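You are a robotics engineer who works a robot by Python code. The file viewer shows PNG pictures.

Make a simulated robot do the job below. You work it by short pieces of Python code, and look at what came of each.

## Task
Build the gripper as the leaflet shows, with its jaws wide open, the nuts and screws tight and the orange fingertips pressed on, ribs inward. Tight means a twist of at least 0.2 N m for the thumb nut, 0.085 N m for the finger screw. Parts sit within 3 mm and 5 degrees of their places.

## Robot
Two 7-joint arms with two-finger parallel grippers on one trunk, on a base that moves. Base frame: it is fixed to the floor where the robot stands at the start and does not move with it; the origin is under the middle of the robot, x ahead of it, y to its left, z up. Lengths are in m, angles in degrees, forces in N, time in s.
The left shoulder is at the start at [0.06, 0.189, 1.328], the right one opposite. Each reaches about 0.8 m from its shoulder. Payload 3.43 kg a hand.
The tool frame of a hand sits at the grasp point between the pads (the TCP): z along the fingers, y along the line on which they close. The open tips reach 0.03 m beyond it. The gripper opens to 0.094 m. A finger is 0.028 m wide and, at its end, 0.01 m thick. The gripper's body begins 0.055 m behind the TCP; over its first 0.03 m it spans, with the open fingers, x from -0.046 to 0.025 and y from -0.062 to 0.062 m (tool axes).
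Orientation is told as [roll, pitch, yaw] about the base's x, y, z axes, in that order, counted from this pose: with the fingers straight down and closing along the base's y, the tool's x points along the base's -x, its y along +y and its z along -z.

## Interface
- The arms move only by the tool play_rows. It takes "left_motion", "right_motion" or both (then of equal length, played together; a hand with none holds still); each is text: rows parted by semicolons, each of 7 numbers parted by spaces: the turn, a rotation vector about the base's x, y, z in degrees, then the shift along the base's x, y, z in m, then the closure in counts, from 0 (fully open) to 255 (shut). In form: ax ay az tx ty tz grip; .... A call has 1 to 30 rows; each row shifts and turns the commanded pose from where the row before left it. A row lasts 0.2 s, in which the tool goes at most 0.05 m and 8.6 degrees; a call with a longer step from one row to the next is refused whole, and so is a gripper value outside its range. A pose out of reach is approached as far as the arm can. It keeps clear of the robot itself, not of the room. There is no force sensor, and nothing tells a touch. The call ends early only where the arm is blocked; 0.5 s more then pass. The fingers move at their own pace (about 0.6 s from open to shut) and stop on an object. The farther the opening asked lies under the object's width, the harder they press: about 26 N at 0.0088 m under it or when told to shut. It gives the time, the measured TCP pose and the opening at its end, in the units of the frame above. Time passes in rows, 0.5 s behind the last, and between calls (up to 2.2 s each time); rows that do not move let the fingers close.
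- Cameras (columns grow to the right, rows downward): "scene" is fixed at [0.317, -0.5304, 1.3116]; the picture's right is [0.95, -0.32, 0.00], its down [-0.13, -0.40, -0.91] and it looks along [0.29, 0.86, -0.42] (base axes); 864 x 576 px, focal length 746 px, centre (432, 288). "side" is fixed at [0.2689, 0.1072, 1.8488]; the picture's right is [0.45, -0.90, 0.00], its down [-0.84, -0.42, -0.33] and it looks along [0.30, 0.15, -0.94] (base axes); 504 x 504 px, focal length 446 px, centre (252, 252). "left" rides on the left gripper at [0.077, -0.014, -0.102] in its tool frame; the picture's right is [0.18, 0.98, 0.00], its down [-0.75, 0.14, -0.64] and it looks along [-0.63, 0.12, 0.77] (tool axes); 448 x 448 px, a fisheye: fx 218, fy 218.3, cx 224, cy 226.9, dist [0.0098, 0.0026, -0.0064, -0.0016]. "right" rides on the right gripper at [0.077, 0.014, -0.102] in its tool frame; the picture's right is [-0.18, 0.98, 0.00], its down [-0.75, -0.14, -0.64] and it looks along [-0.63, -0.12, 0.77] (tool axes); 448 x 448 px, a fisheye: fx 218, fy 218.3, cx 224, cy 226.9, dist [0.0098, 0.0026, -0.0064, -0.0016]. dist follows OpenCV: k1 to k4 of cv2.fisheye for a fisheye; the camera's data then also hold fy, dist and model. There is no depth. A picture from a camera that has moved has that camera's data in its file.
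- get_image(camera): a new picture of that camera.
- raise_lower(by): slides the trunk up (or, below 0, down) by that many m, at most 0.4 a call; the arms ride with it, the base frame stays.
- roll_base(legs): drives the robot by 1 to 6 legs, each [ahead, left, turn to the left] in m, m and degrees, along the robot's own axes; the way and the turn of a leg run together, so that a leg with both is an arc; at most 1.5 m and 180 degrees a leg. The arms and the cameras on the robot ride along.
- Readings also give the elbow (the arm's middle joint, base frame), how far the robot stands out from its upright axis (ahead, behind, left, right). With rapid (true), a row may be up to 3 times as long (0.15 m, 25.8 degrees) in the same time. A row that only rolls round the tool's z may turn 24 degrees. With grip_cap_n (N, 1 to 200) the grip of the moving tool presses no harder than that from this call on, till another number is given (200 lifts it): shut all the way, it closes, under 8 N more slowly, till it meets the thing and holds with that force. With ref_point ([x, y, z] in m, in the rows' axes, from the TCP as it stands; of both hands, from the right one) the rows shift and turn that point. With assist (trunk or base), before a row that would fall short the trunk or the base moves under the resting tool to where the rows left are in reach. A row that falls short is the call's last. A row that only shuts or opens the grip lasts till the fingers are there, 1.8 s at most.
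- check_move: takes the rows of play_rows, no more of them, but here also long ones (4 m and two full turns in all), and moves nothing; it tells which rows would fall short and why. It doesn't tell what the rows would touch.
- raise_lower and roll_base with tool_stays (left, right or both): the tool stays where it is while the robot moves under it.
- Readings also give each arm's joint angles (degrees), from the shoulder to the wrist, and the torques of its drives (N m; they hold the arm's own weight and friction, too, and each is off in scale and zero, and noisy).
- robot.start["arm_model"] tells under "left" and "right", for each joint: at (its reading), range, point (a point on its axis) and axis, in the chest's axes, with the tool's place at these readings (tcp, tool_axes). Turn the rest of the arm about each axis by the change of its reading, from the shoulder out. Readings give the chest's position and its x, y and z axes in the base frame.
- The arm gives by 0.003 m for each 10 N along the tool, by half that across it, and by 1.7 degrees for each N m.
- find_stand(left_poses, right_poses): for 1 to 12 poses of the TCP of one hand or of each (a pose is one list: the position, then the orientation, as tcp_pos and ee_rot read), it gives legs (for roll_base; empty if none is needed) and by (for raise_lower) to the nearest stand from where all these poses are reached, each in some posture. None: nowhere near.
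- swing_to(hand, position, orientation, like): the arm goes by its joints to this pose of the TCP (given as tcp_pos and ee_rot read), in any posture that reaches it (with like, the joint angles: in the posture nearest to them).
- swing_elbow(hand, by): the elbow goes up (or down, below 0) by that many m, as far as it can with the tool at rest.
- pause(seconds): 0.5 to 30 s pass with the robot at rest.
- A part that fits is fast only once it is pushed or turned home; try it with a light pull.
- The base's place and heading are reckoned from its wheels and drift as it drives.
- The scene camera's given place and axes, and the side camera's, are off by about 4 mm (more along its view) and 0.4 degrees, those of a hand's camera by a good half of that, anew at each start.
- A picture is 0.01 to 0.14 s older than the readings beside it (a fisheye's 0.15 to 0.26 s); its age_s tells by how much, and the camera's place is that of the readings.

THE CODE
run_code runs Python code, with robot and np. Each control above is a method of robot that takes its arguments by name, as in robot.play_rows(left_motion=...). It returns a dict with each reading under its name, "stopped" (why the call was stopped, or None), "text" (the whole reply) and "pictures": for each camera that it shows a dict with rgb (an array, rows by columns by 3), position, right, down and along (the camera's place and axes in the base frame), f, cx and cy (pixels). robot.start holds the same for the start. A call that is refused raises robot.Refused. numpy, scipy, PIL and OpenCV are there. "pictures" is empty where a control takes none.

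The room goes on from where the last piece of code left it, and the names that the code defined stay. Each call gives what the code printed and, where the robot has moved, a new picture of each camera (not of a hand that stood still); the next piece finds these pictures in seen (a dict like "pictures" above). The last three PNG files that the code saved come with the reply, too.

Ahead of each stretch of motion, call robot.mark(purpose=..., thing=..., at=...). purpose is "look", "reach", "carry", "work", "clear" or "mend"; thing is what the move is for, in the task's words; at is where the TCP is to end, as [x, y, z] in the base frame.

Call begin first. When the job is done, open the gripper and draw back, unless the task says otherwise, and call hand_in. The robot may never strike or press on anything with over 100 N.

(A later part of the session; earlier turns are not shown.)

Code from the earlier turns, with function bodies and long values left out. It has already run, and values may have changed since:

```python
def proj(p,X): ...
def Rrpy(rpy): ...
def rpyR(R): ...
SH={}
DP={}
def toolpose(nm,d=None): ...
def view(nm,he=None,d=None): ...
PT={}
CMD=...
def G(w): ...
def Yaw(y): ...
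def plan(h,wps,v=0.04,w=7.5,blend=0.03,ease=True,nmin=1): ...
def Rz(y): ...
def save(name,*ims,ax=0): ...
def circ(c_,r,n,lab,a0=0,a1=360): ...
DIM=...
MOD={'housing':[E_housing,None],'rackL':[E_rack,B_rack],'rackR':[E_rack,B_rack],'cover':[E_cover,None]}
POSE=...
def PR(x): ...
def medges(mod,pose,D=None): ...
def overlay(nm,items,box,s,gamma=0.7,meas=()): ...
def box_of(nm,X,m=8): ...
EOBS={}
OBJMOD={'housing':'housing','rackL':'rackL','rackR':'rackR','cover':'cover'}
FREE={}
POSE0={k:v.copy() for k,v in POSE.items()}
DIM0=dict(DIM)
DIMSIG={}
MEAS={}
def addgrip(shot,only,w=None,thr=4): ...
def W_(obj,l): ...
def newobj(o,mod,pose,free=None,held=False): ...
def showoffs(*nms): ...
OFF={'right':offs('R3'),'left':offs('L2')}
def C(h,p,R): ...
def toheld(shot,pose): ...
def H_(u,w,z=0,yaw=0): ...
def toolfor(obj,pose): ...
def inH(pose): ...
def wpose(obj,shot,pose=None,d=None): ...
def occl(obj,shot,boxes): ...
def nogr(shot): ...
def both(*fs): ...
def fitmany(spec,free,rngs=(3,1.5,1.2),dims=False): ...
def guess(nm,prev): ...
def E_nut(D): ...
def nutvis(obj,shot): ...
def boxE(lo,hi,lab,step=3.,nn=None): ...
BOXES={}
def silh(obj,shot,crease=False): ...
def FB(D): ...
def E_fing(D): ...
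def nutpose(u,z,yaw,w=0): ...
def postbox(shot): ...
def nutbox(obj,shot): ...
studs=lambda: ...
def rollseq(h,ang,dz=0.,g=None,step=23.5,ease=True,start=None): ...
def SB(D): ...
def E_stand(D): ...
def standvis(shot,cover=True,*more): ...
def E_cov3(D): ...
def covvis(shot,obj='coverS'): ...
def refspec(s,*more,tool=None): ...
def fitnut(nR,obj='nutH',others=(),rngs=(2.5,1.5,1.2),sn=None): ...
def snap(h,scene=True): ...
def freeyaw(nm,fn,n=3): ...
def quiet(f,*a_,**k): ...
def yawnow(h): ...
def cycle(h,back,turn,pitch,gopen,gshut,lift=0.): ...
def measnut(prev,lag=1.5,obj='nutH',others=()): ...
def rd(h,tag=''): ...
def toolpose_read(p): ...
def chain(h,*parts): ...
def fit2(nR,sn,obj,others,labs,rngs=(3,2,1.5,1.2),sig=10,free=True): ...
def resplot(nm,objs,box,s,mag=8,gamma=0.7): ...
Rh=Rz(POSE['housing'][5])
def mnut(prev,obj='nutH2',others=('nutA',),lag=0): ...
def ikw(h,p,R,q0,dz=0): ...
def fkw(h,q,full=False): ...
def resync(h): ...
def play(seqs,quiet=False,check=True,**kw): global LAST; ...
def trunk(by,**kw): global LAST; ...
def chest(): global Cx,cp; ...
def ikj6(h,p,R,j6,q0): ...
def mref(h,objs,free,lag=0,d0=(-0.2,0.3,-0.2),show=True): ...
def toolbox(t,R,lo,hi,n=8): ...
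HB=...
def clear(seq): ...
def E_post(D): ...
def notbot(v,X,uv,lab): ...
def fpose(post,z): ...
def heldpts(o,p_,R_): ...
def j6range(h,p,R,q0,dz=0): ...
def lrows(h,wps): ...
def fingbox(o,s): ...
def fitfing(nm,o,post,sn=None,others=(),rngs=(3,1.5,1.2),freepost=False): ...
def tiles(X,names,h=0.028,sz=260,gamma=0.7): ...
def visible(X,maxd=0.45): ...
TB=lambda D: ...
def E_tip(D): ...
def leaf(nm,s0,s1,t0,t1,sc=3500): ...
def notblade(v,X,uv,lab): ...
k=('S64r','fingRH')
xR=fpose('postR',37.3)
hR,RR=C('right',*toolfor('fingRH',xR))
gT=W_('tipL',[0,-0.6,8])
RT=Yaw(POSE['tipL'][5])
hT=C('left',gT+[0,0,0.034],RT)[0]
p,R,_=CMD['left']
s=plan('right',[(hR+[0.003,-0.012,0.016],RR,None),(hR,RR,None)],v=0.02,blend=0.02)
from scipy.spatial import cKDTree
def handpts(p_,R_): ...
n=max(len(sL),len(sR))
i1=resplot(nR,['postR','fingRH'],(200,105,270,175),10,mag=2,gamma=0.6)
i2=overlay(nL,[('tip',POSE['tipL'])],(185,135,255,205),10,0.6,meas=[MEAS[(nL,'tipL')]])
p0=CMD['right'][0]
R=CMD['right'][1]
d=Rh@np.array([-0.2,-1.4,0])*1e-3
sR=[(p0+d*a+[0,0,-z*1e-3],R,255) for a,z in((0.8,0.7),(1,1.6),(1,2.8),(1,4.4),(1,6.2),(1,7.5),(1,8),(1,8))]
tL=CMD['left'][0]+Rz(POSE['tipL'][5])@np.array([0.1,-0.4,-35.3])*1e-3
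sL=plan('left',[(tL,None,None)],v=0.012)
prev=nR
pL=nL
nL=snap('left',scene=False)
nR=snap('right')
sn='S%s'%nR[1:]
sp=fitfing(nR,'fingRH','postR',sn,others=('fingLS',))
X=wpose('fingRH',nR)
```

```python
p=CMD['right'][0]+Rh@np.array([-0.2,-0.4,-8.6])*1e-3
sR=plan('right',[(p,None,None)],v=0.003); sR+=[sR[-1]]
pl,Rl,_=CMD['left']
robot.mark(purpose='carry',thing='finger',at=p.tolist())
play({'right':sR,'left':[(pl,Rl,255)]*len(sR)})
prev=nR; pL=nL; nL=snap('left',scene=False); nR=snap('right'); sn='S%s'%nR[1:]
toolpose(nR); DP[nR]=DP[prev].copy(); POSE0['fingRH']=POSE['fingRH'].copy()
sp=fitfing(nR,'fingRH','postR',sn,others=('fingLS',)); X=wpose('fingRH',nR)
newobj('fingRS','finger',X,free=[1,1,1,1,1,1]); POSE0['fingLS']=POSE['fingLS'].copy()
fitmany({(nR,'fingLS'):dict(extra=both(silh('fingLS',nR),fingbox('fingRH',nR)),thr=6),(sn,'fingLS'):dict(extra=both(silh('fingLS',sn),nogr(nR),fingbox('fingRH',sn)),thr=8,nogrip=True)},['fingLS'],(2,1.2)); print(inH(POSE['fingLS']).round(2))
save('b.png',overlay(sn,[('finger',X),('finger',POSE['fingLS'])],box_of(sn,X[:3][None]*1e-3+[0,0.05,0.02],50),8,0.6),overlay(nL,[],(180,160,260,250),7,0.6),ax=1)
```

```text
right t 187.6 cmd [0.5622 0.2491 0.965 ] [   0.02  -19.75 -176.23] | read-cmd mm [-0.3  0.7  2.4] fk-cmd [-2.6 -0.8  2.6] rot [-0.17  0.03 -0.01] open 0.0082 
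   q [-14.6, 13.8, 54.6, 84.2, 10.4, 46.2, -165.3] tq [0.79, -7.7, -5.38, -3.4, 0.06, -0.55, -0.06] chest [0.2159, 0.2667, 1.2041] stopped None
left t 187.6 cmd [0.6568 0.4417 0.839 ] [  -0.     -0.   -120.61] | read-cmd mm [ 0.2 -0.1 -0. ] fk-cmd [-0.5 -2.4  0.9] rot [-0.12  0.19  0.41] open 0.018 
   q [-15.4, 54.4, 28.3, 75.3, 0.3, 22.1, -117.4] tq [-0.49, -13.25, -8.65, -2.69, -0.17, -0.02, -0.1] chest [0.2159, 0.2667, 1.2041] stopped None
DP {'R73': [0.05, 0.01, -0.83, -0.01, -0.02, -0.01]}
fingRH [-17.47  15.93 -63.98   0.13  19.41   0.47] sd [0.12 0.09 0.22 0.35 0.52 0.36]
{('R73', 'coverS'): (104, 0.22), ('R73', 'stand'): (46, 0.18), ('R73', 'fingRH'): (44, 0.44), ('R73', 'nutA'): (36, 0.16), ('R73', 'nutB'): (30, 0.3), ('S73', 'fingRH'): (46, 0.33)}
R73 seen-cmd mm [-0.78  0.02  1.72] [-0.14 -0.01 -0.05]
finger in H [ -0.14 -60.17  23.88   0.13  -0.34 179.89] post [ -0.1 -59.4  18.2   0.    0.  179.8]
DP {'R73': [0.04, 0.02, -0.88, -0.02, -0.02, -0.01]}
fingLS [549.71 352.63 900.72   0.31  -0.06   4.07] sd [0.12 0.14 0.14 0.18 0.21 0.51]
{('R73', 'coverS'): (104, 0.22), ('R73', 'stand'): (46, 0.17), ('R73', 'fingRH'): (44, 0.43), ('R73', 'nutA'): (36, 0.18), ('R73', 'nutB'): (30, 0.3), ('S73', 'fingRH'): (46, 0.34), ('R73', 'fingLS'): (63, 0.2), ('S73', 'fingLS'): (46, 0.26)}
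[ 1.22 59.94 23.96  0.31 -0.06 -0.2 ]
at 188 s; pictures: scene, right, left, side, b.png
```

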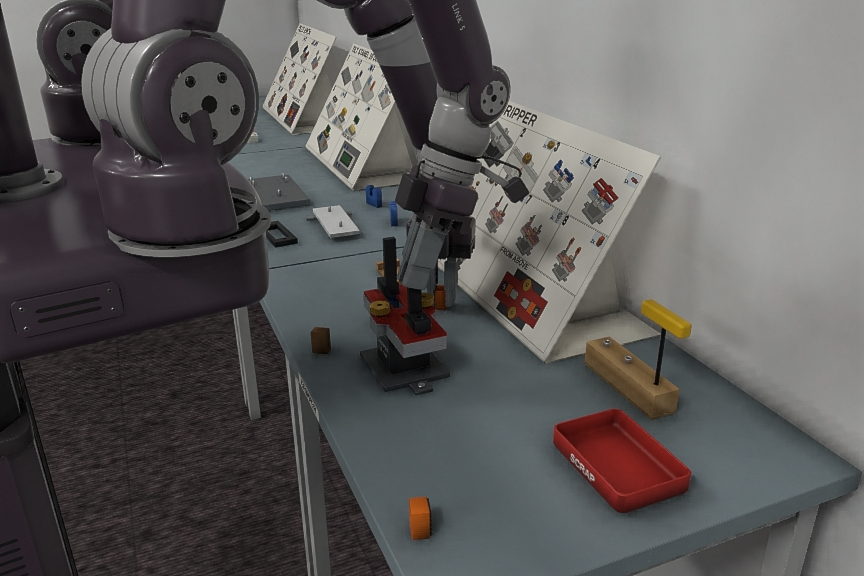

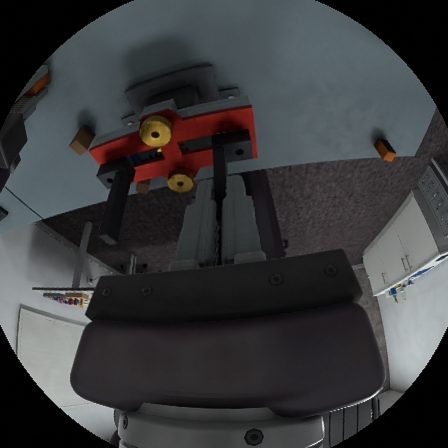

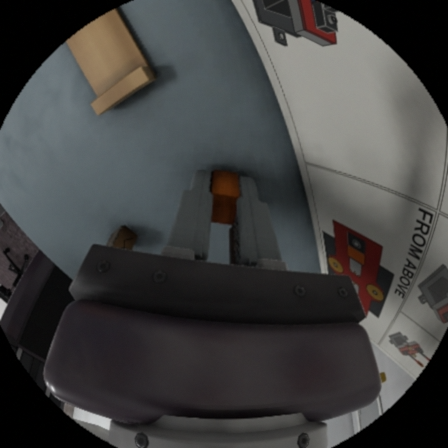

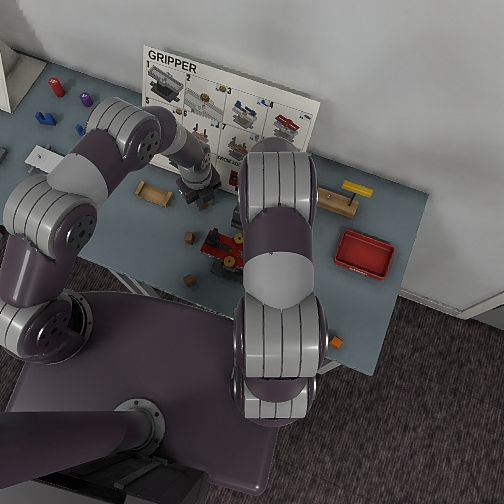

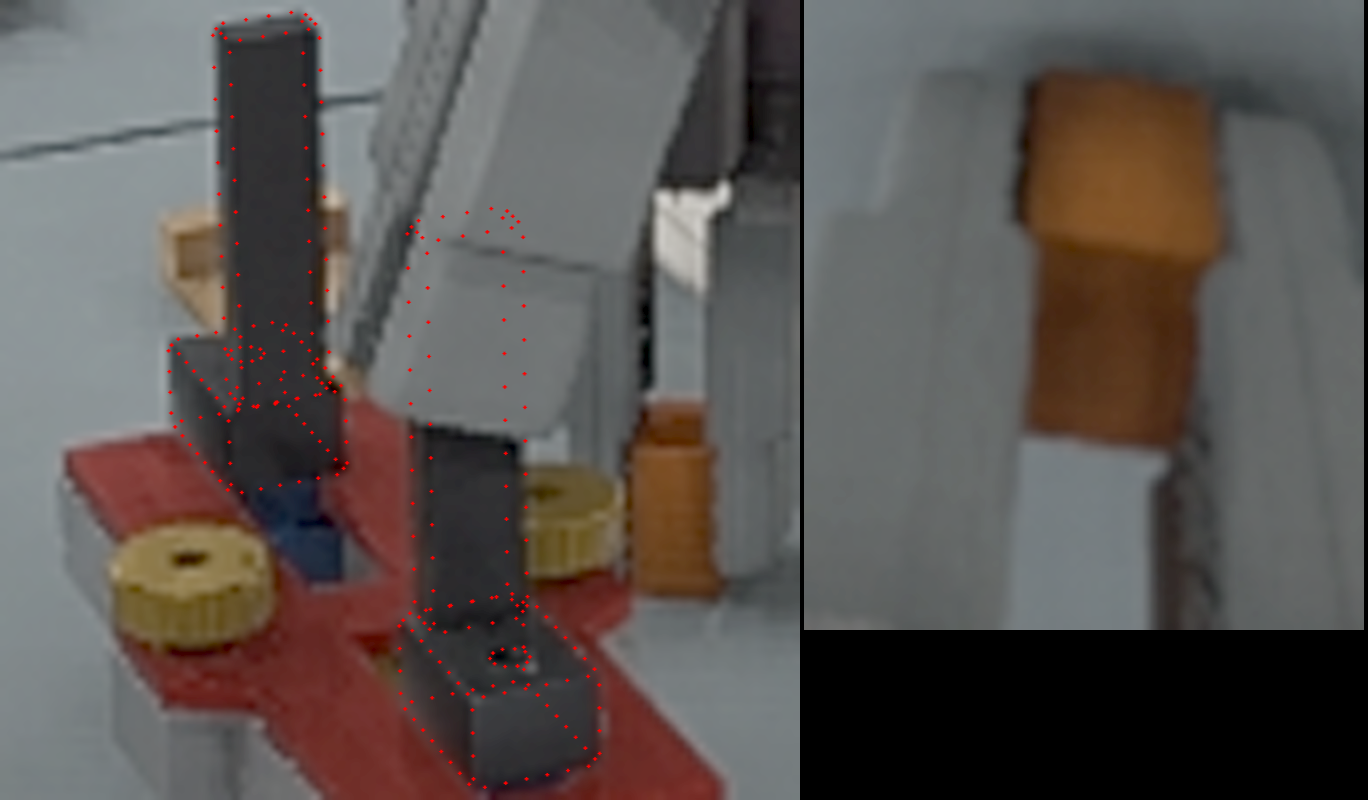

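```python
for k,v in dict(s_r=4.3,s_h=5.5,s_c=0.4,b_u=18.,b_w=70.5,b_h=32.,k_u=7.5,k_w=35.,k_h=15.,k_r=2.2,k_L=110.).items(): DIM[k]=v; DIM0[k]=v; DIMSIG[k]=2
def E_scr(D): return [circ([0,0,-D['s_c']],D['s_r'],20,'top'),circ([0,0,-D['s_h']],D['s_r'],20,'bot')]
MOD['screw']=[E_scr,None]
BB=lambda D:{'blk':([-D['b_u'],-D['b_w'],-D['b_h']],[D['b_u'],D['b_w'],0])}
MOD['block']=[lambda D:boxE(*BB(D)['blk'],'blk',nn=(6,16,5)),None]; BOXES['block']=BB
KB=lambda D:{'hdl':([-D['k_u'],-D['k_w'],-D['k_h']],[D['k_u'],D['k_w'],0])}
def E_key(D): return boxE(*KB(D)['hdl'],'hdl',nn=(3,12,3))
MOD['key']=[E_key,None]; BOXES['key']=KB
newobj('scr1','screw',[800.2,200.9,838.5,0,0,0],free=[3,3,3,0,0,0]); newobj('scr2','screw',[803.3,155.7,838.5,0,0,0],free=[3,3,3,0,0,0])
newobj('block','block',[804,151.5,832,0,0,4.3],free=[3,3,2,0,0,2]); newobj('key','key',[808.3,101.5,927,0,0,5],free=[3,3,3,0,0,4])
DIMSIG['s_c']=1e-3
sp={}
keybox=lambda s:occl('key',s,[([-10,-38,-17],[10,38,2]),([-4,-4,-110],[4,4,0])])
shots=['R60','R62','S59','D59']
for s in shots:
    for o in('scr1','scr2'):
        if s!='D59': sp[(s,o)]=dict(extra=nutvis(o,s),thr=8,nogrip=True)
    sp[(s,'block')]=dict(extra=both(silh('block',s),keybox(s),*[occl(o,s,[([-6,-6,-7],[6,6,1])]) for o in('scr1','scr2')]),thr=8,nogrip=s[0]!='R')
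    sp[(s,'key')]=dict(extra=silh('key',s),thr=8,nogrip=s[0]!='R')
for k in list(EOBS):
    if k[0] in shots and k[1]!='fingR': EOBS.pop(k)
for s in('S59','D59'): SH[s].pop('with',None)
fitmany(sp,['scr1','scr2','block','key'],(3,2,1.5,1.2),dims=['s_r','s_h','b_u','b_w','b_h','k_u','k_w','k_h'])
save('a.png',overlay('R62',[(OBJMOD[o],POSE[o]) for o in('scr1','scr2','block','key')],(0,0,340,290),4,0.7))
save('b.png',overlay('S59',[(OBJMOD[o],POSE[o]) for o in('scr1','scr2','block','key')],(575,290,705,425),8,0.7))
```

```text
DP {'R60': [-0.21, 0.91, -0.59, 0.02, 0.06, -0.03], 'R62': [-0.17, -0.2, -1.56, -0.05, -0.01, 0.03]}
block [804.36 151.19 832.02   0.     0.     4.22] sd [0.11 0.11 0.19 0.08]
key [807.68 100.93 926.91   0.     0.     4.22] sd [0.14 0.17 0.14 0.12]
scr1 [800.83 201.3  836.92   0.     0.     0.  ] sd [0.15 0.16 0.34]
scr2 [804.19 156.   836.62   0.     0.     0.  ] sd [0.13 0.12 0.32]
{'s_r': 4.93, 's_h': -0.83, 'b_u': 17.89, 'b_w': 69.92, 'b_h': 29.51, 'k_u': 7.26, 'k_w': 34.81, 'k_h': 14.44}
{('R60', 'fingR'): (64, 0.28), ('S59', 'fingR'): (58, 0.17), ('R62', 'fingR'): (66, 0.36), ('R60', 'scr1'): (17, 0.17), ('R60', 'scr2'): (17, 0.2), ('R60', 'block'): (36, 0.15), ('R60', 'key'): (35, 0.2), ('R62', 'scr1'): (18, 0.2), ('R62', 'scr2'): (18, 0.16), ('R62', 'block'): (41, 0.13), ('R62', 'key'): (33, 0.24), ('S59', 'scr1'): (20, 0.4), ('S59', 'scr2'): (20, 0.36), ('S59', 'block'): (51, 0.14), ('S59', 'key'): (36, 0.25), ('D59', 'block'): (53, 0.13), ('D59', 'key'): (30, 0.17)}
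at 188 s; pictures: a.png, b.png
```

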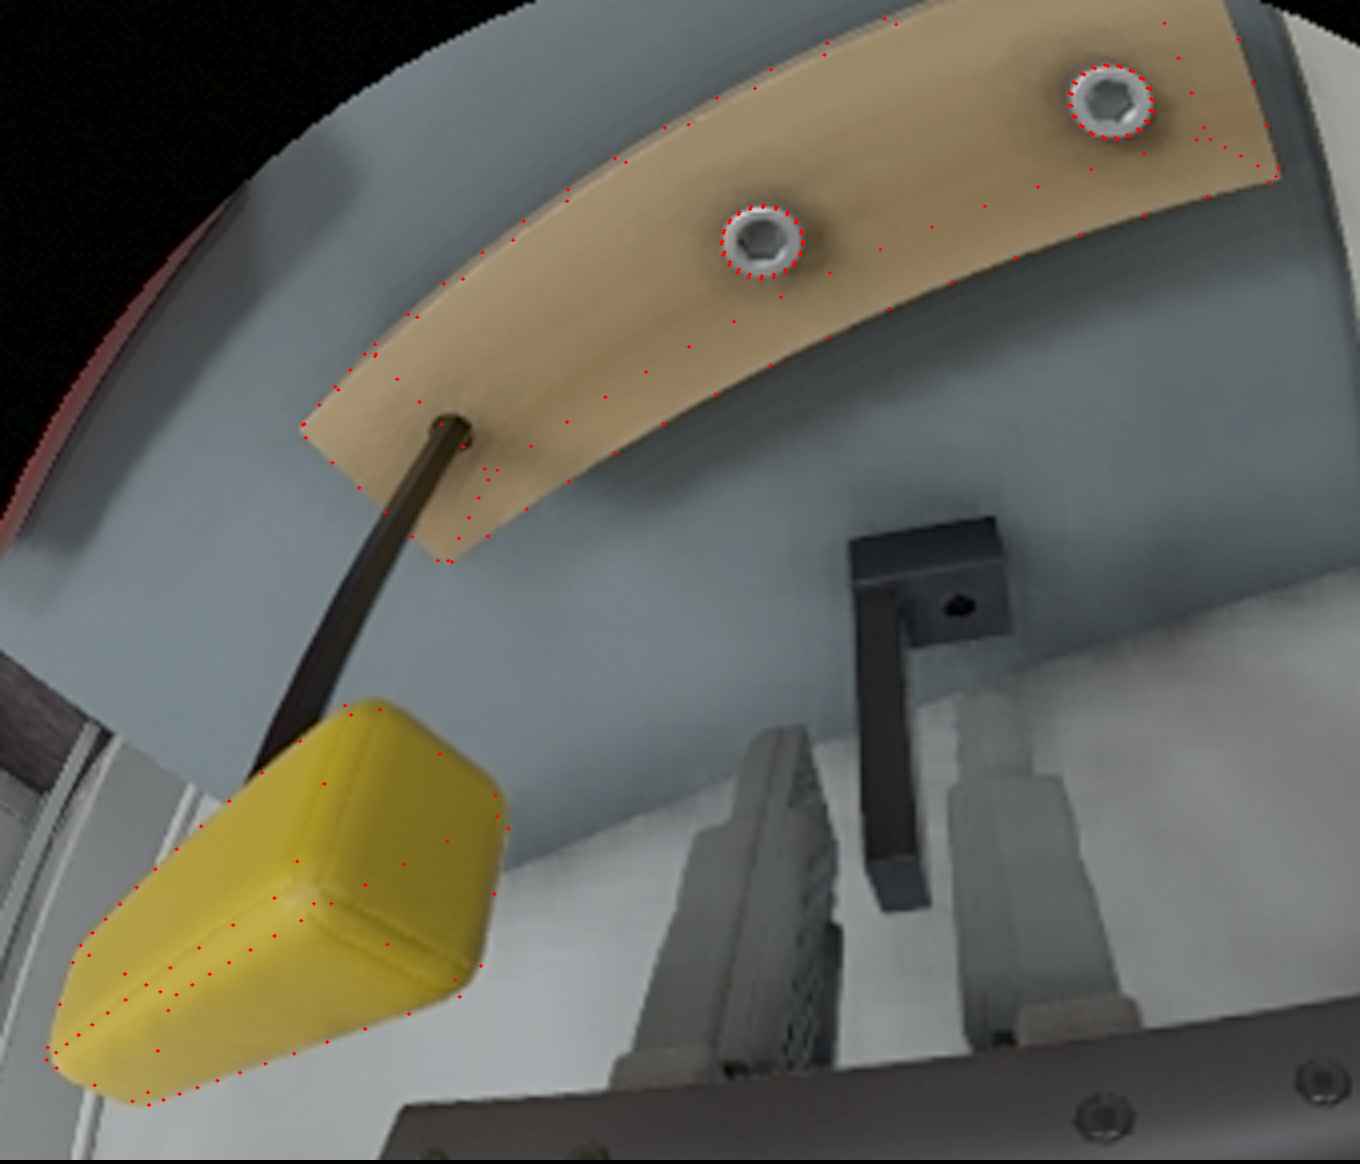

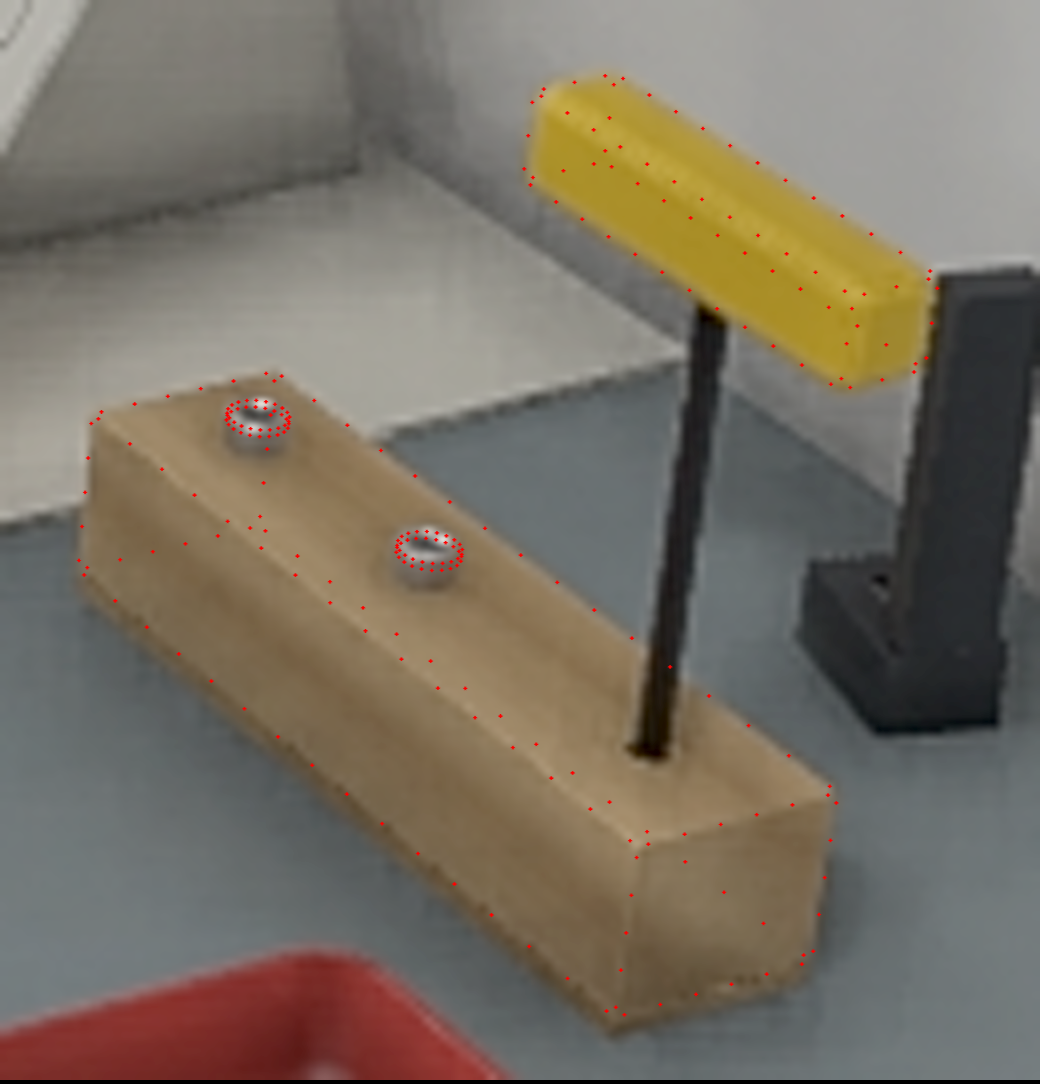

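```python
DIM['s_h']=6.; DIM['s_r']=5.; DIM['s_c']=0.5
for o in('scr1','scr2'): POSE[o][2]=838; POSE0[o]=POSE[o].copy(); FREE[o]=[3,3,0.5,0,0,0]
fitmany({k:v for k,v in sp.items() if k[1].startswith('scr')},['scr1','scr2'],(1.2,1.2))
for o in('scr1','scr2','key'): print(o,'in block',(PR(POSE['block']).T@(POSE[o][:3]-POSE['block'][:3])).round(2))
HB={'rail':([-22.5,-48,-75],[22.5,48,-55]),'body':([-25,-48,-104],[25,48,-74]),'motor':([-46,-17.5,-102],[-20,17.5,-56]),'cam':([66,0,-127],[101,28,-94]),'fing':([-16,-26,-55],[16,26,8])}
def solidpts(lo,hi,st=3.):
    g=[np.linspace(a,b,int((b-a)/st)+2) for a,b in zip(lo,hi)]; P=np.stack(np.meshgrid(*g,indexing='ij'),-1).reshape(-1,3)
    return P[np.any((P==lo)|(P==hi),1)]
HP=np.concatenate([solidpts(*b) for b in HB.values()]+[np.array([[r*np.cos(a),r*np.sin(a),z] for a in np.radians(np.arange(0,360,8)) for z,r in((-105,33),(-120,36),(-135,37),(-150,38),(-170,38),(-200,38))])])*1e-3
def handpts(p_,R_): return HP@R_.T+p_
a0=PT['lbr']; e1=PT['ltr']-a0; e2=PT['lbl']-a0
def clr(A,key=True):
    s_=np.clip((A-a0)@e1/(e1@e1),0,1); t_=np.clip((A-a0)@e2/(e2@e2),0,1); lf=np.linalg.norm(A-a0-s_[:,None]*e1-t_[:,None]*e2,axis=1).min()
    L=(A*1e3-POSE['key'][:3])@PR(POSE['key']); ky=np.linalg.norm(np.maximum(np.maximum(np.array([-7.6,-35.2,-15])-L,L-[7.6,35.2,0.6]),0),axis=1).min()
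    return round(lf*1e3,1),round(ky,1)
def scrgrasp(o,yaw,off):
    R=Yaw(yaw); return np.r_[POSE[o][:2]*1e-3,0.8627]-R[:,0]*off*1e-3,R
for o in('scr1','scr2'):
    for off in(9,-9):
        res=[(y,clr(handpts(*scrgrasp(o,y,off)))) for y in range(-180,180,5)]
        res.sort(key=lambda r:-min(r[1])); print(o,off,res[:6])
save('b.png',overlay('S59',[a0+np.linspace(0,1,40)[:,None]*e1,*[(OBJMOD[o],POSE[o]) for o in('scr1','scr2')]],(530,140,690,380),5,0.7))
```

```text
DP {'R60': [-0.24, 0.96, -0.54, 0.01, 0.06, -0.03], 'R62': [-0.15, -0.24, -1.56, -0.04, -0.0, 0.01]}
scr1 [800.65 201.09 838.27   0.     0.     0.  ] sd [0.11 0.12 0.25]
scr2 [803.99 156.22 837.97   0.     0.     0.  ] sd [0.11 0.1  0.21]
{('R60', 'fingR'): (64, 0.29), ('S59', 'fingR'): (58, 0.17), ('R62', 'fingR'): (66, 0.37), ('R60', 'scr1'): (16, 0.44), ('R60', 'scr2'): (17, 0.62), ('R60', 'block'): (36, 0.13), ('R60', 'key'): (35, 0.21), ('R62', 'scr1'): (17, 0.45), ('R62', 'scr2'): (17, 0.41), ('R62', 'block'): (41, 0.13), ('R62', 'key'): (33, 0.26), ('S59', 'scr1'): (20, 0.34), ('S59', 'scr2'): (20, 0.37), ('S59', 'block'): (51, 0.14), ('S59', 'key'): (36, 0.25)}
DP {'R60': [-0.24, 0.96, -0.55, 0.01, 0.06, -0.03], 'R62': [-0.15, -0.22, -1.57, -0.05, -0.01, 0.01]}
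scr1 [800.64 201.07 838.3    0.     0.     0.  ] sd [0.11 0.12 0.24]
scr2 [803.89 156.27 838.08   0.     0.     0.  ] sd [0.1  0.1  0.19]
{('R60', 'fingR'): (64, 0.29), ('S59', 'fingR'): (58, 0.17), ('R62', 'fingR'): (66, 0.36), ('R60', 'scr1'): (15, 0.2), ('R60', 'scr2'): (17, 0.26), ('R60', 'block'): (36, 0.12), ('R60', 'key'): (35, 0.19), ('R62', 'scr1'): (17, 0.39), ('R62', 'scr2'): (16, 0.28), ('R62', 'block'): (41, 0.14), ('R62', 'key'): (33, 0.24), ('S59', 'scr1'): (20, 0.3), ('S59', 'scr2'): (20, 0.34), ('S59', 'block'): (51, 0.14), ('S59', 'key'): (36, 0.25)}
scr1 in block [-0.04 50.02  6.28]
scr2 in block [-0.09  5.09  6.06]
key in block [ -0.38 -50.37  94.89]
scr1 9 [(-140, (np.float64(7.9), np.float64(7.8))), (-65, (np.float64(11.2), np.float64(7.6))), (-60, (np.float64(7.6), np.float64(8.1))), (-70, (np.float64(9.7), np.float64(7.5))), (-145, (np.float64(6.5), np.float64(7.8))), (-75, (np.float64(5.1), np.float64(7.9)))]
scr1 -9 [(35, (np.float64(6.2), np.float64(7.8))), (40, (np.float64(4.3), np.float64(7.8))), (30, (np.float64(3.6), np.float64(8.3))), (125, (np.float64(3.3), np.float64(20.2))), (90, (np.float64(2.8), np.float64(29.2))), (95, (np.float64(2.8), np.float64(29.2)))]
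scr2 9 [(95, (np.float64(29.7), np.float64(6.7))), (90, (np.float64(29.5), np.float64(6.3))), (100, (np.float64(28.4), np.float64(5.9))), (85, (np.float64(28.6), np.float64(5.3))), (105, (np.float64(27.5), np.float64(5.1))), (80, (np.float64(27.4), np.float64(4.5)))]
scr2 -9 [(-180, (np.float64(36.5), np.float64(0.0))), (-175, (np.float64(36.7), np.float64(0.0))), (-170, (np.float64(34.0), np.float64(0.0))), (-165, (np.float64(31.6), np.float64(0.0))), (-160, (np.float64(29.6), np.float64(0.0))), (-155, (np.float64(28.0), np.float64(0.0)))]
at 188 s; pictures: b.png
```

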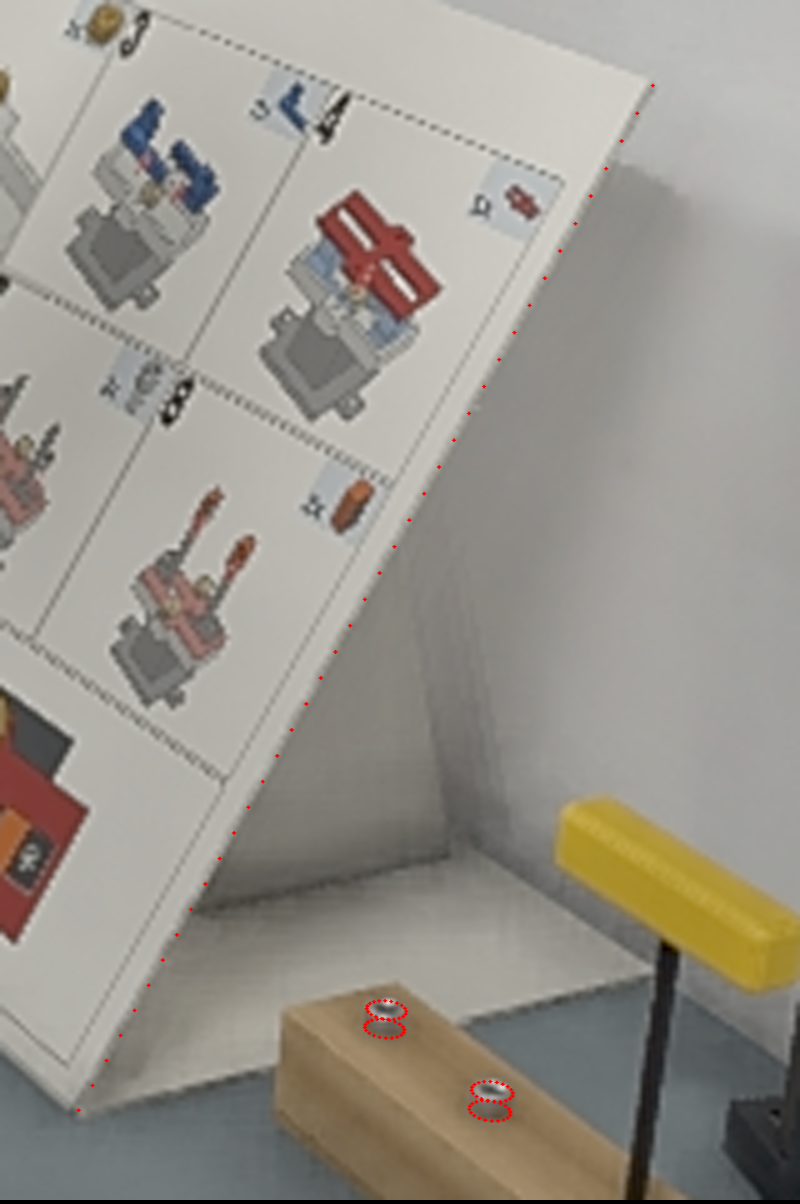

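```python
newobj('tipLH','tip',[0.16,1.0,-8,0,0,0],free=[1,1,0.7,0.5,0.7,0.5],held=True)
OFF['right']=(np.array([0.0,-1.0,-1.0])*1e-3,np.eye(3))
gS,RS=scrgrasp('scr2',94.3,9); hS=C('right',gS+[0,0,0.019],RS)[0]
p,R,_=CMD['right']
sR=chain('right',lambda:[(p+[0,0,0.002],R,G(0.02))],lambda:plan('right',[(p+[0.004,0,0.052],None,G(0.02)),([0.70,0.185,1.005],Rz(140)@Rrpy([0,-8,0]),None),(hS+[-0.004,0.002,0.05],RS,None),(hS,RS,None)],v=0.032,w=8,blend=0.03)); sR+=[sR[-1]]
p,R,_=CMD['left']
sL=plan('left',[(p+[-0.003,0,0.05],None,None),([0.59,0.52,0.97],Yaw(-60),None),([0.52,0.56,1.02],Yaw(0),None)],v=0.03,w=8,blend=0.03)
print(len(sR),len(sL),np.array([clr(handpts(*s[:2])) for s in sR]).min(0),np.array([clr(handpts(*s[:2])) for s in sL]).min(0))
def bladeclr(A):
    o=[]
    for f in('fingLS','fingRS'):
        L=(A*1e3-POSE[f][:3])@PR(POSE[f]); o.append(np.linalg.norm(np.maximum(np.maximum(np.array([-7.6,-19.8,-15])-L,L-[7.6,-11.8,64.3]),0),axis=1).min().round(1))
    return o
def tipspts(p_,R_,w):
    return np.concatenate([solidpts([-14,w/2,8],[14,w/2+10.7,30]),solidpts([-14,-w/2-10.7,8],[14,-w/2,30])])*1e-3@R_.T+p_
print([bladeclr(tipspts(*s[:2],20))[1] for s in sR[:8]])
n=max(len(sL),len(sR)); print('hands apart',min(cKDTree(handpts(*sL[min(i,len(sL)-1)][:2])).query(handpts(*sR[min(i,len(sR)-1)][:2]))[0].min() for i in range(n)))
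robot.mark(purpose='reach',thing='finger screw',at=hS.tolist())
play({'right':sR,'left':sL})
nL=snap('left'); sL_='S%s'%nL[1:]; nR=snap('right'); sn='S%s'%nR[1:]
def fitblock(nR,sn=None,scr=('scr1','scr2'),key=True,rngs=(3,1.5,1.2)):
    SH[nR]['sig']=1.5; kb=[keybox(nR)] if key else []
    sp={(nR,'block'):dict(extra=both(silh('block',nR),*kb,*[occl(o,nR,[([-6,-6,-7],[6,6,1])]) for o in scr]),thr=8)}
    for o in scr: sp[(nR,o)]=dict(extra=both(nutvis(o,nR),*kb),thr=8)
    if key: sp[(nR,'key')]=dict(extra=silh('key',nR),thr=8)
    fitmany(sp,[],rngs); showoffs(nR); return sp
toolpose(nR); DP[nR]=np.zeros(6); sp=fitblock(nR)
print('screw in tool',toheld(nR,POSE['scr2']).round(2))
save('a.png',overlay(nR,[(OBJMOD[o],POSE[o]) for o in('scr1','scr2','block','key')],(120,0,340,240),5,0.7))
```

```text
19 19 [28.6 12.8] [ 45.7 283.8]
[np.float64(5.8), np.float64(5.9), np.float64(11.1), np.float64(23.9), np.float64(33.3), np.float64(53.9), np.float64(78.1), np.float64(100.8)]
hands apart 0.10803277020824091
right t 191.9 cmd [0.8032 0.1662 0.8827] [-0.   0.  94.3] | read-cmd mm [-1.5  0.9 -0.3] fk-cmd [-1.7 -0.1 -0.1] rot [-0.12  0.29  0.1 ] open 0.0199 
   q [4.0, 54.8, 35.5, 48.6, 0.1, 41.2, -86.1] tq [0.73, -16.08, -8.03, -4.69, -0.05, -0.17, -0.1] chest [0.2176, 0.2681, 1.2128] stopped None
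left t 191.9 cmd [0.52 0.56 1.02] [-0. -0.  0.] | read-cmd mm [ 1.5 -0.2  0.4] fk-cmd [-0.1 -1.7  0.3] rot [ 0.1 -0.1  0.5] open 0.018 
   q [6.0, 10.5, 32.8, 113.8, -0.1, 22.8, -17.7] tq [-0.79, -8.61, -7.88, -2.41, -0.21, 0.11, -0.09] chest [0.2176, 0.2681, 1.2128] stopped None
DP {'R75': [0.19, -0.47, -1.47, 0.02, 0.13, 0.07]}
{('R75', 'block'): (2, 0.14), ('R75', 'scr1'): (1, 0.14), ('R75', 'scr2'): (3, 1.44), ('R75', 'key'): (31, 0.44)}
R75 seen-cmd mm [-1.21  0.27 -1.71] [0.03 0.36 0.15]
screw in tool [-10.4   -1.36 -42.9   -0.03  -0.36 -94.45]
at 192 s; pictures: scene, right, left, side, a.png
```

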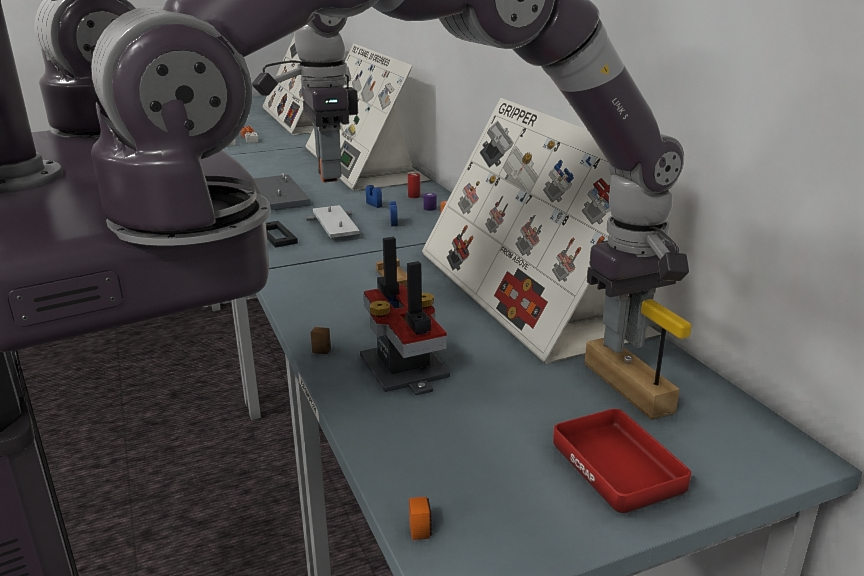

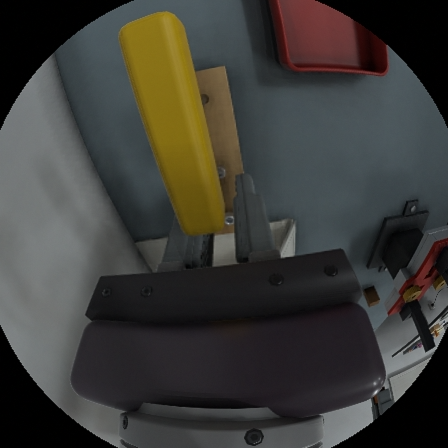

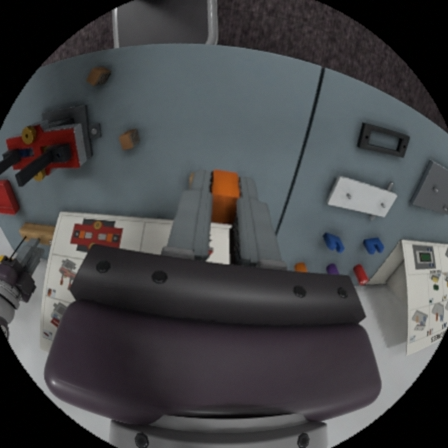

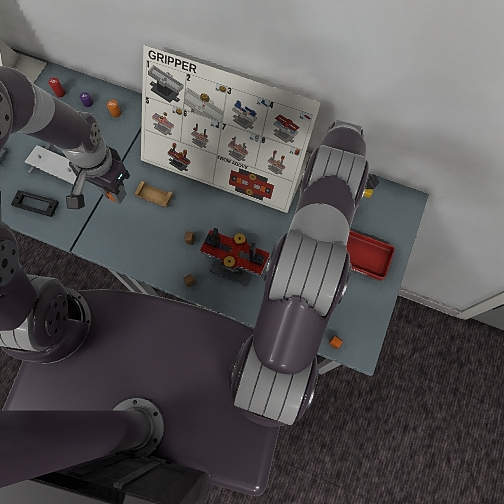

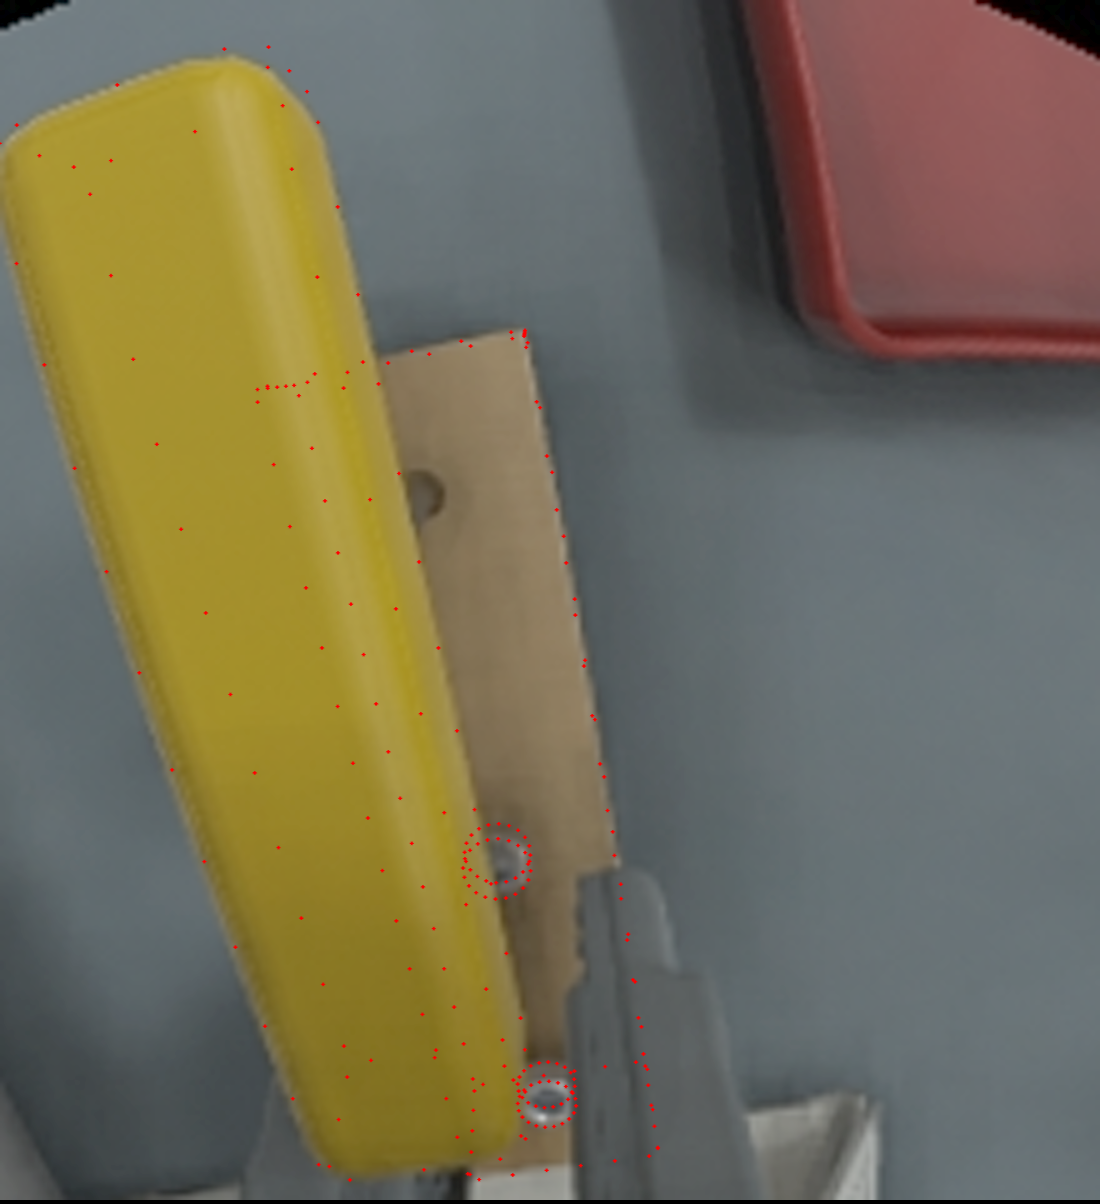

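```python
keybox=lambda s:occl('key',s,[([-8,-36,-15.5],[8,36,1]),([-3,-3,-110],[3,3,0])])
sp=fitblock(nR,rngs=(1.5,1.2)); print('screw in tool',toheld(nR,POSE['scr2']).round(2))
k=addgrip(sn,['fout','fin','tfr','tout','tin','bout']); EOBS.pop(k)
bx=box_of(sn,W_('scr2',[0,0,12])[None],30)
save('b.png',overlay(sn,[(k[1],wpose(k[1],sn)),('screw',POSE['scr2'])],bx,16,0.7))
```

```text
DP {'R75': [0.2, -0.38, -1.3, 0.06, 0.09, 0.06]}
{('R75', 'block'): (4, 0.12), ('R75', 'scr1'): (8, 0.25), ('R75', 'scr2'): (7, 0.75), ('R75', 'key'): (31, 0.47)}
R75 seen-cmd mm [-1.2   0.36 -1.53] [0.07 0.31 0.14]
screw in tool [-10.51  -1.3  -43.07  -0.07  -0.31 -94.44]
at 192 s; pictures: b.png
```

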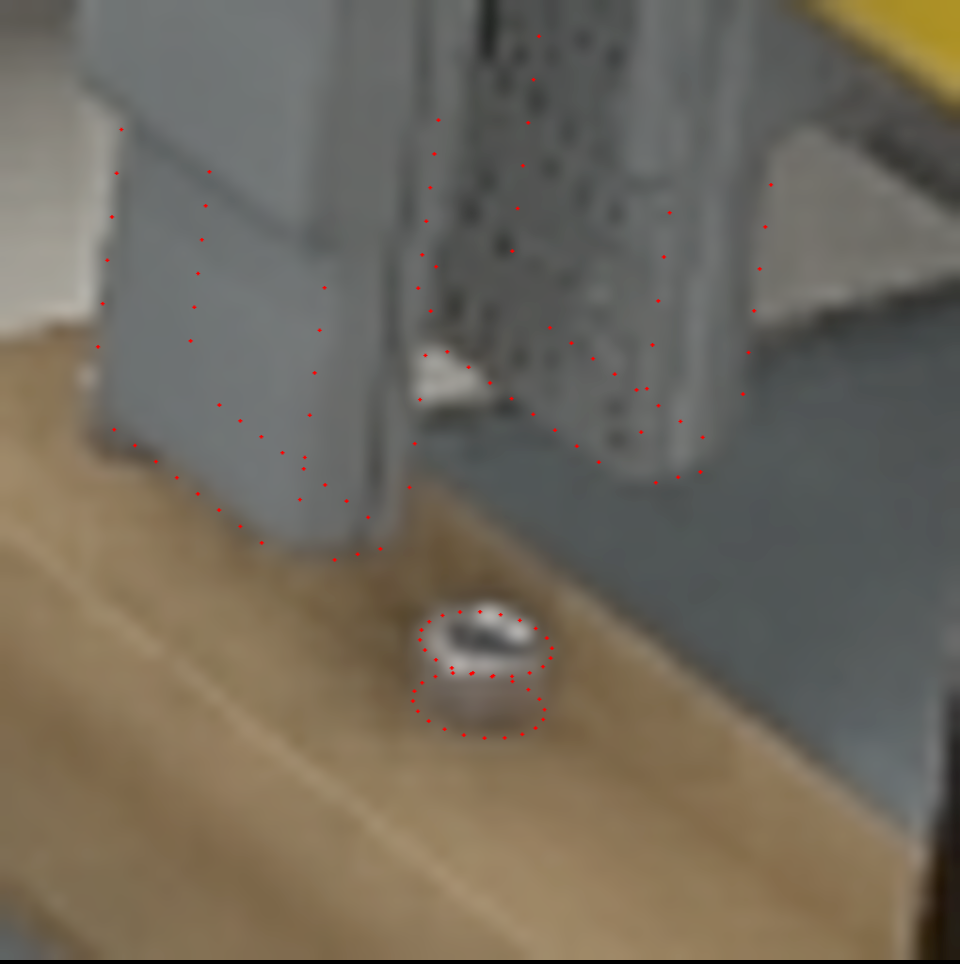

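```python
t=CMD['right'][0]+np.array([1.3,-1.1,-18.4])*1e-3
robot.mark(purpose='reach',thing='finger screw',at=t.tolist())
p0=CMD['right'][0]
s=plan('right',[(np.r_[t[:2],p0[2]-0.008],None,None),(t,None,G(0.018))],v=0.008,blend=0.004); play({'right':s+[s[-1]]})
prev=nR; nR=snap('right'); sn='S%s'%nR[1:]; toolpose(nR); DP[nR]=DP[prev].copy(); sp=fitblock(nR); print('screw in tool',toheld(nR,POSE['scr2']).round(2))
k=addgrip(sn,['fout']); EOBS.pop(k); bx=box_of(sn,W_('scr2',[0,0,5])[None],22)
save('b.png',overlay(sn,[(k[1],wpose(k[1],sn)),('screw',POSE['scr2'])],bx,16,0.7),overlay(nR,[(OBJMOD[o],POSE[o]) for o in('scr1','scr2','block','key')],(150,60,300,260),4,0.7),ax=1)
```

```text
right t 193.4 cmd [0.8045 0.1651 0.8643] [-0.   0.  94.3] | read-cmd mm [-0.5  1.   0. ] fk-cmd [-1.2  0.8 -0.1] rot [-0.22  0.28  0.1 ] open 0.0185 
   q [4.0, 58.5, 34.6, 46.4, -0.1, 40.6, -86.0] tq [0.88, -15.9, -7.81, -5.0, -0.05, -0.21, -0.06] chest [0.2176, 0.2681, 1.2128] stopped None
DP {'R76': [0.68, 0.42, -2.02, 0.01, 0.13, 0.07]}
{('R76', 'block'): (11, 0.27), ('R76', 'scr2'): (8, 0.67), ('R76', 'key'): (25, 0.26)}
R76 seen-cmd mm [-0.17  1.31 -2.35] [-0.1   0.31  0.12]
screw in tool [-10.09   1.1  -23.9    0.1   -0.31 -94.42]
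at 193 s; pictures: scene, right, side, b.png
```

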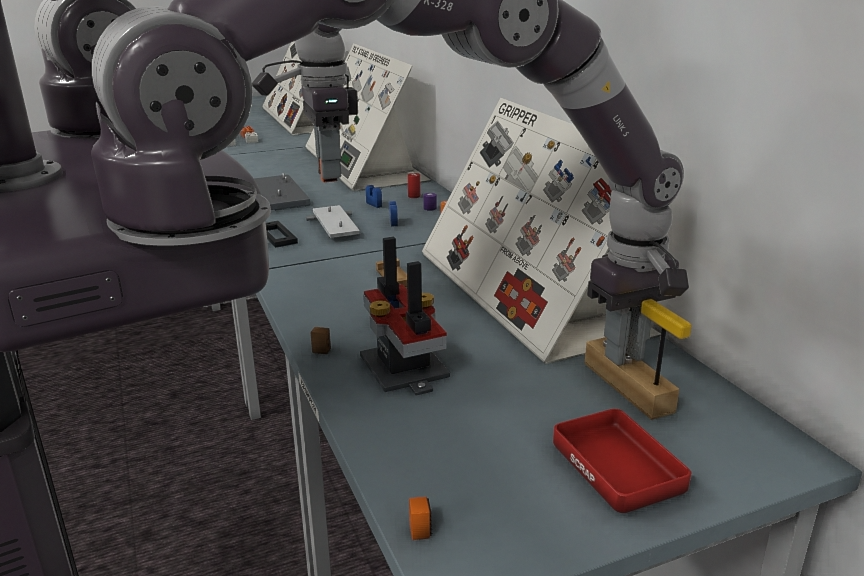

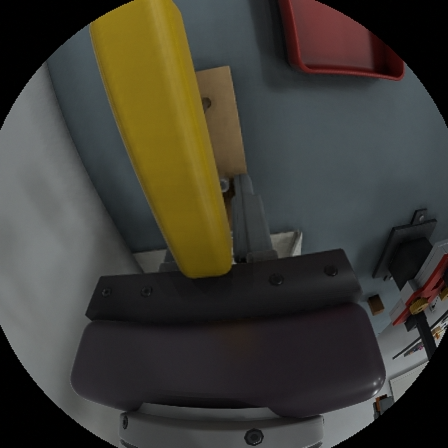

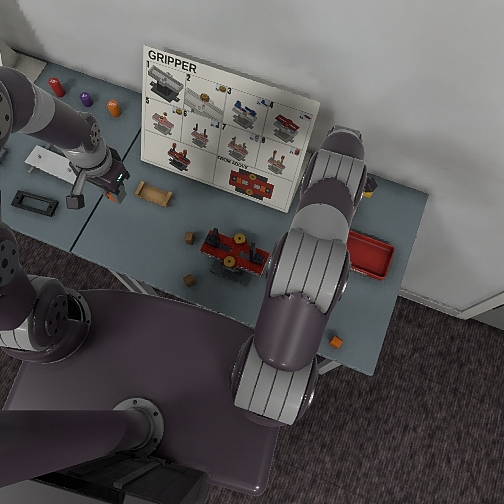

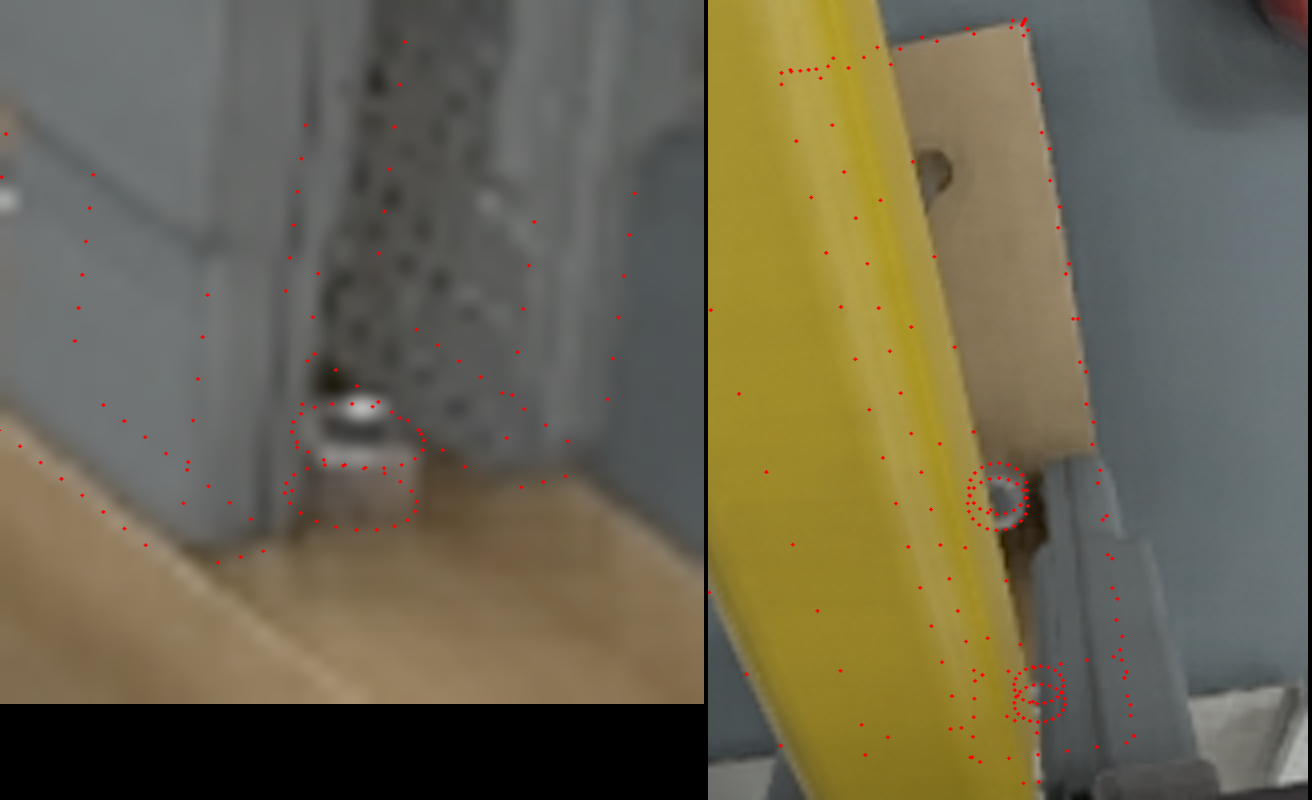

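```python
print([k for k in EOBS if k[0]==nR]); EOBS.pop((nR,'key'))
def blockvis(s,*more):
    def f(v,X,uv,lab): return np.array([':21' in l for l in lab])
    return both(f,*more)
sp={(nR,'block'):dict(extra=blockvis(nR,keybox(nR)),thr=8),(nR,'scr2'):dict(extra=both(nutvis('scr2',nR),keybox(nR)),thr=8)}
lab=medges(k[1],wpose(k[1],sn))[0]; Xg=medges(k[1],wpose(k[1],sn))[1]
for l in sorted(set(lab)): print(l,((proj(view(sn),Xg[lab==l].mean(0))-bx[:2])*16).round(0),end='; ')
k=addgrip(sn,['toutL','foutR','tfrL','tfrR','tinR']); sp[k]=EOBS[k]
fitmany(sp,[],(2.5,1.5,1.2)); showoffs(nR); print('screw in tool',toheld(nR,POSE['scr2']).round(2))
save('b.png',overlay(sn,[(k[1],wpose(k[1],sn)),('screw',POSE['scr2'])],bx,16,0.7,meas=[MEAS[k]]),resplot(nR,['block','scr2'],(150,60,300,260),4,mag=4),ax=1)
```

```text
[('R76', 'block'), ('R76', 'scr1'), ('R76', 'scr2'), ('R76', 'key')]
binL [ 76. 250.]; binR [287. 200.]; boutL [-14. 233.]; boutR [384. 140.]; finL [296. 374.]; finR [512. 322.]; foutL [187. 391.]; foutR [613. 288.]; tfrL [232. 548.]; tfrR [535. 473.]; tinL [168. 453.]; tinR [381. 401.]; toutL [ 63. 479.]; toutR [483. 376.]; DP {'R76': [0.52, -0.07, -1.13, -0.01, 0.01, 0.07]}
{('R76', 'block'): (11, 0.19), ('R76', 'scr2'): (9, 0.51), ('S76', 'grip18.5'): (28, 0.6)}
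R76 seen-cmd mm [-0.33  0.83 -1.46] [-0.12  0.19  0.13]
screw in tool [ -9.6    0.96 -24.78   0.12  -0.19 -94.43]
at 193 s; pictures: b.png
```

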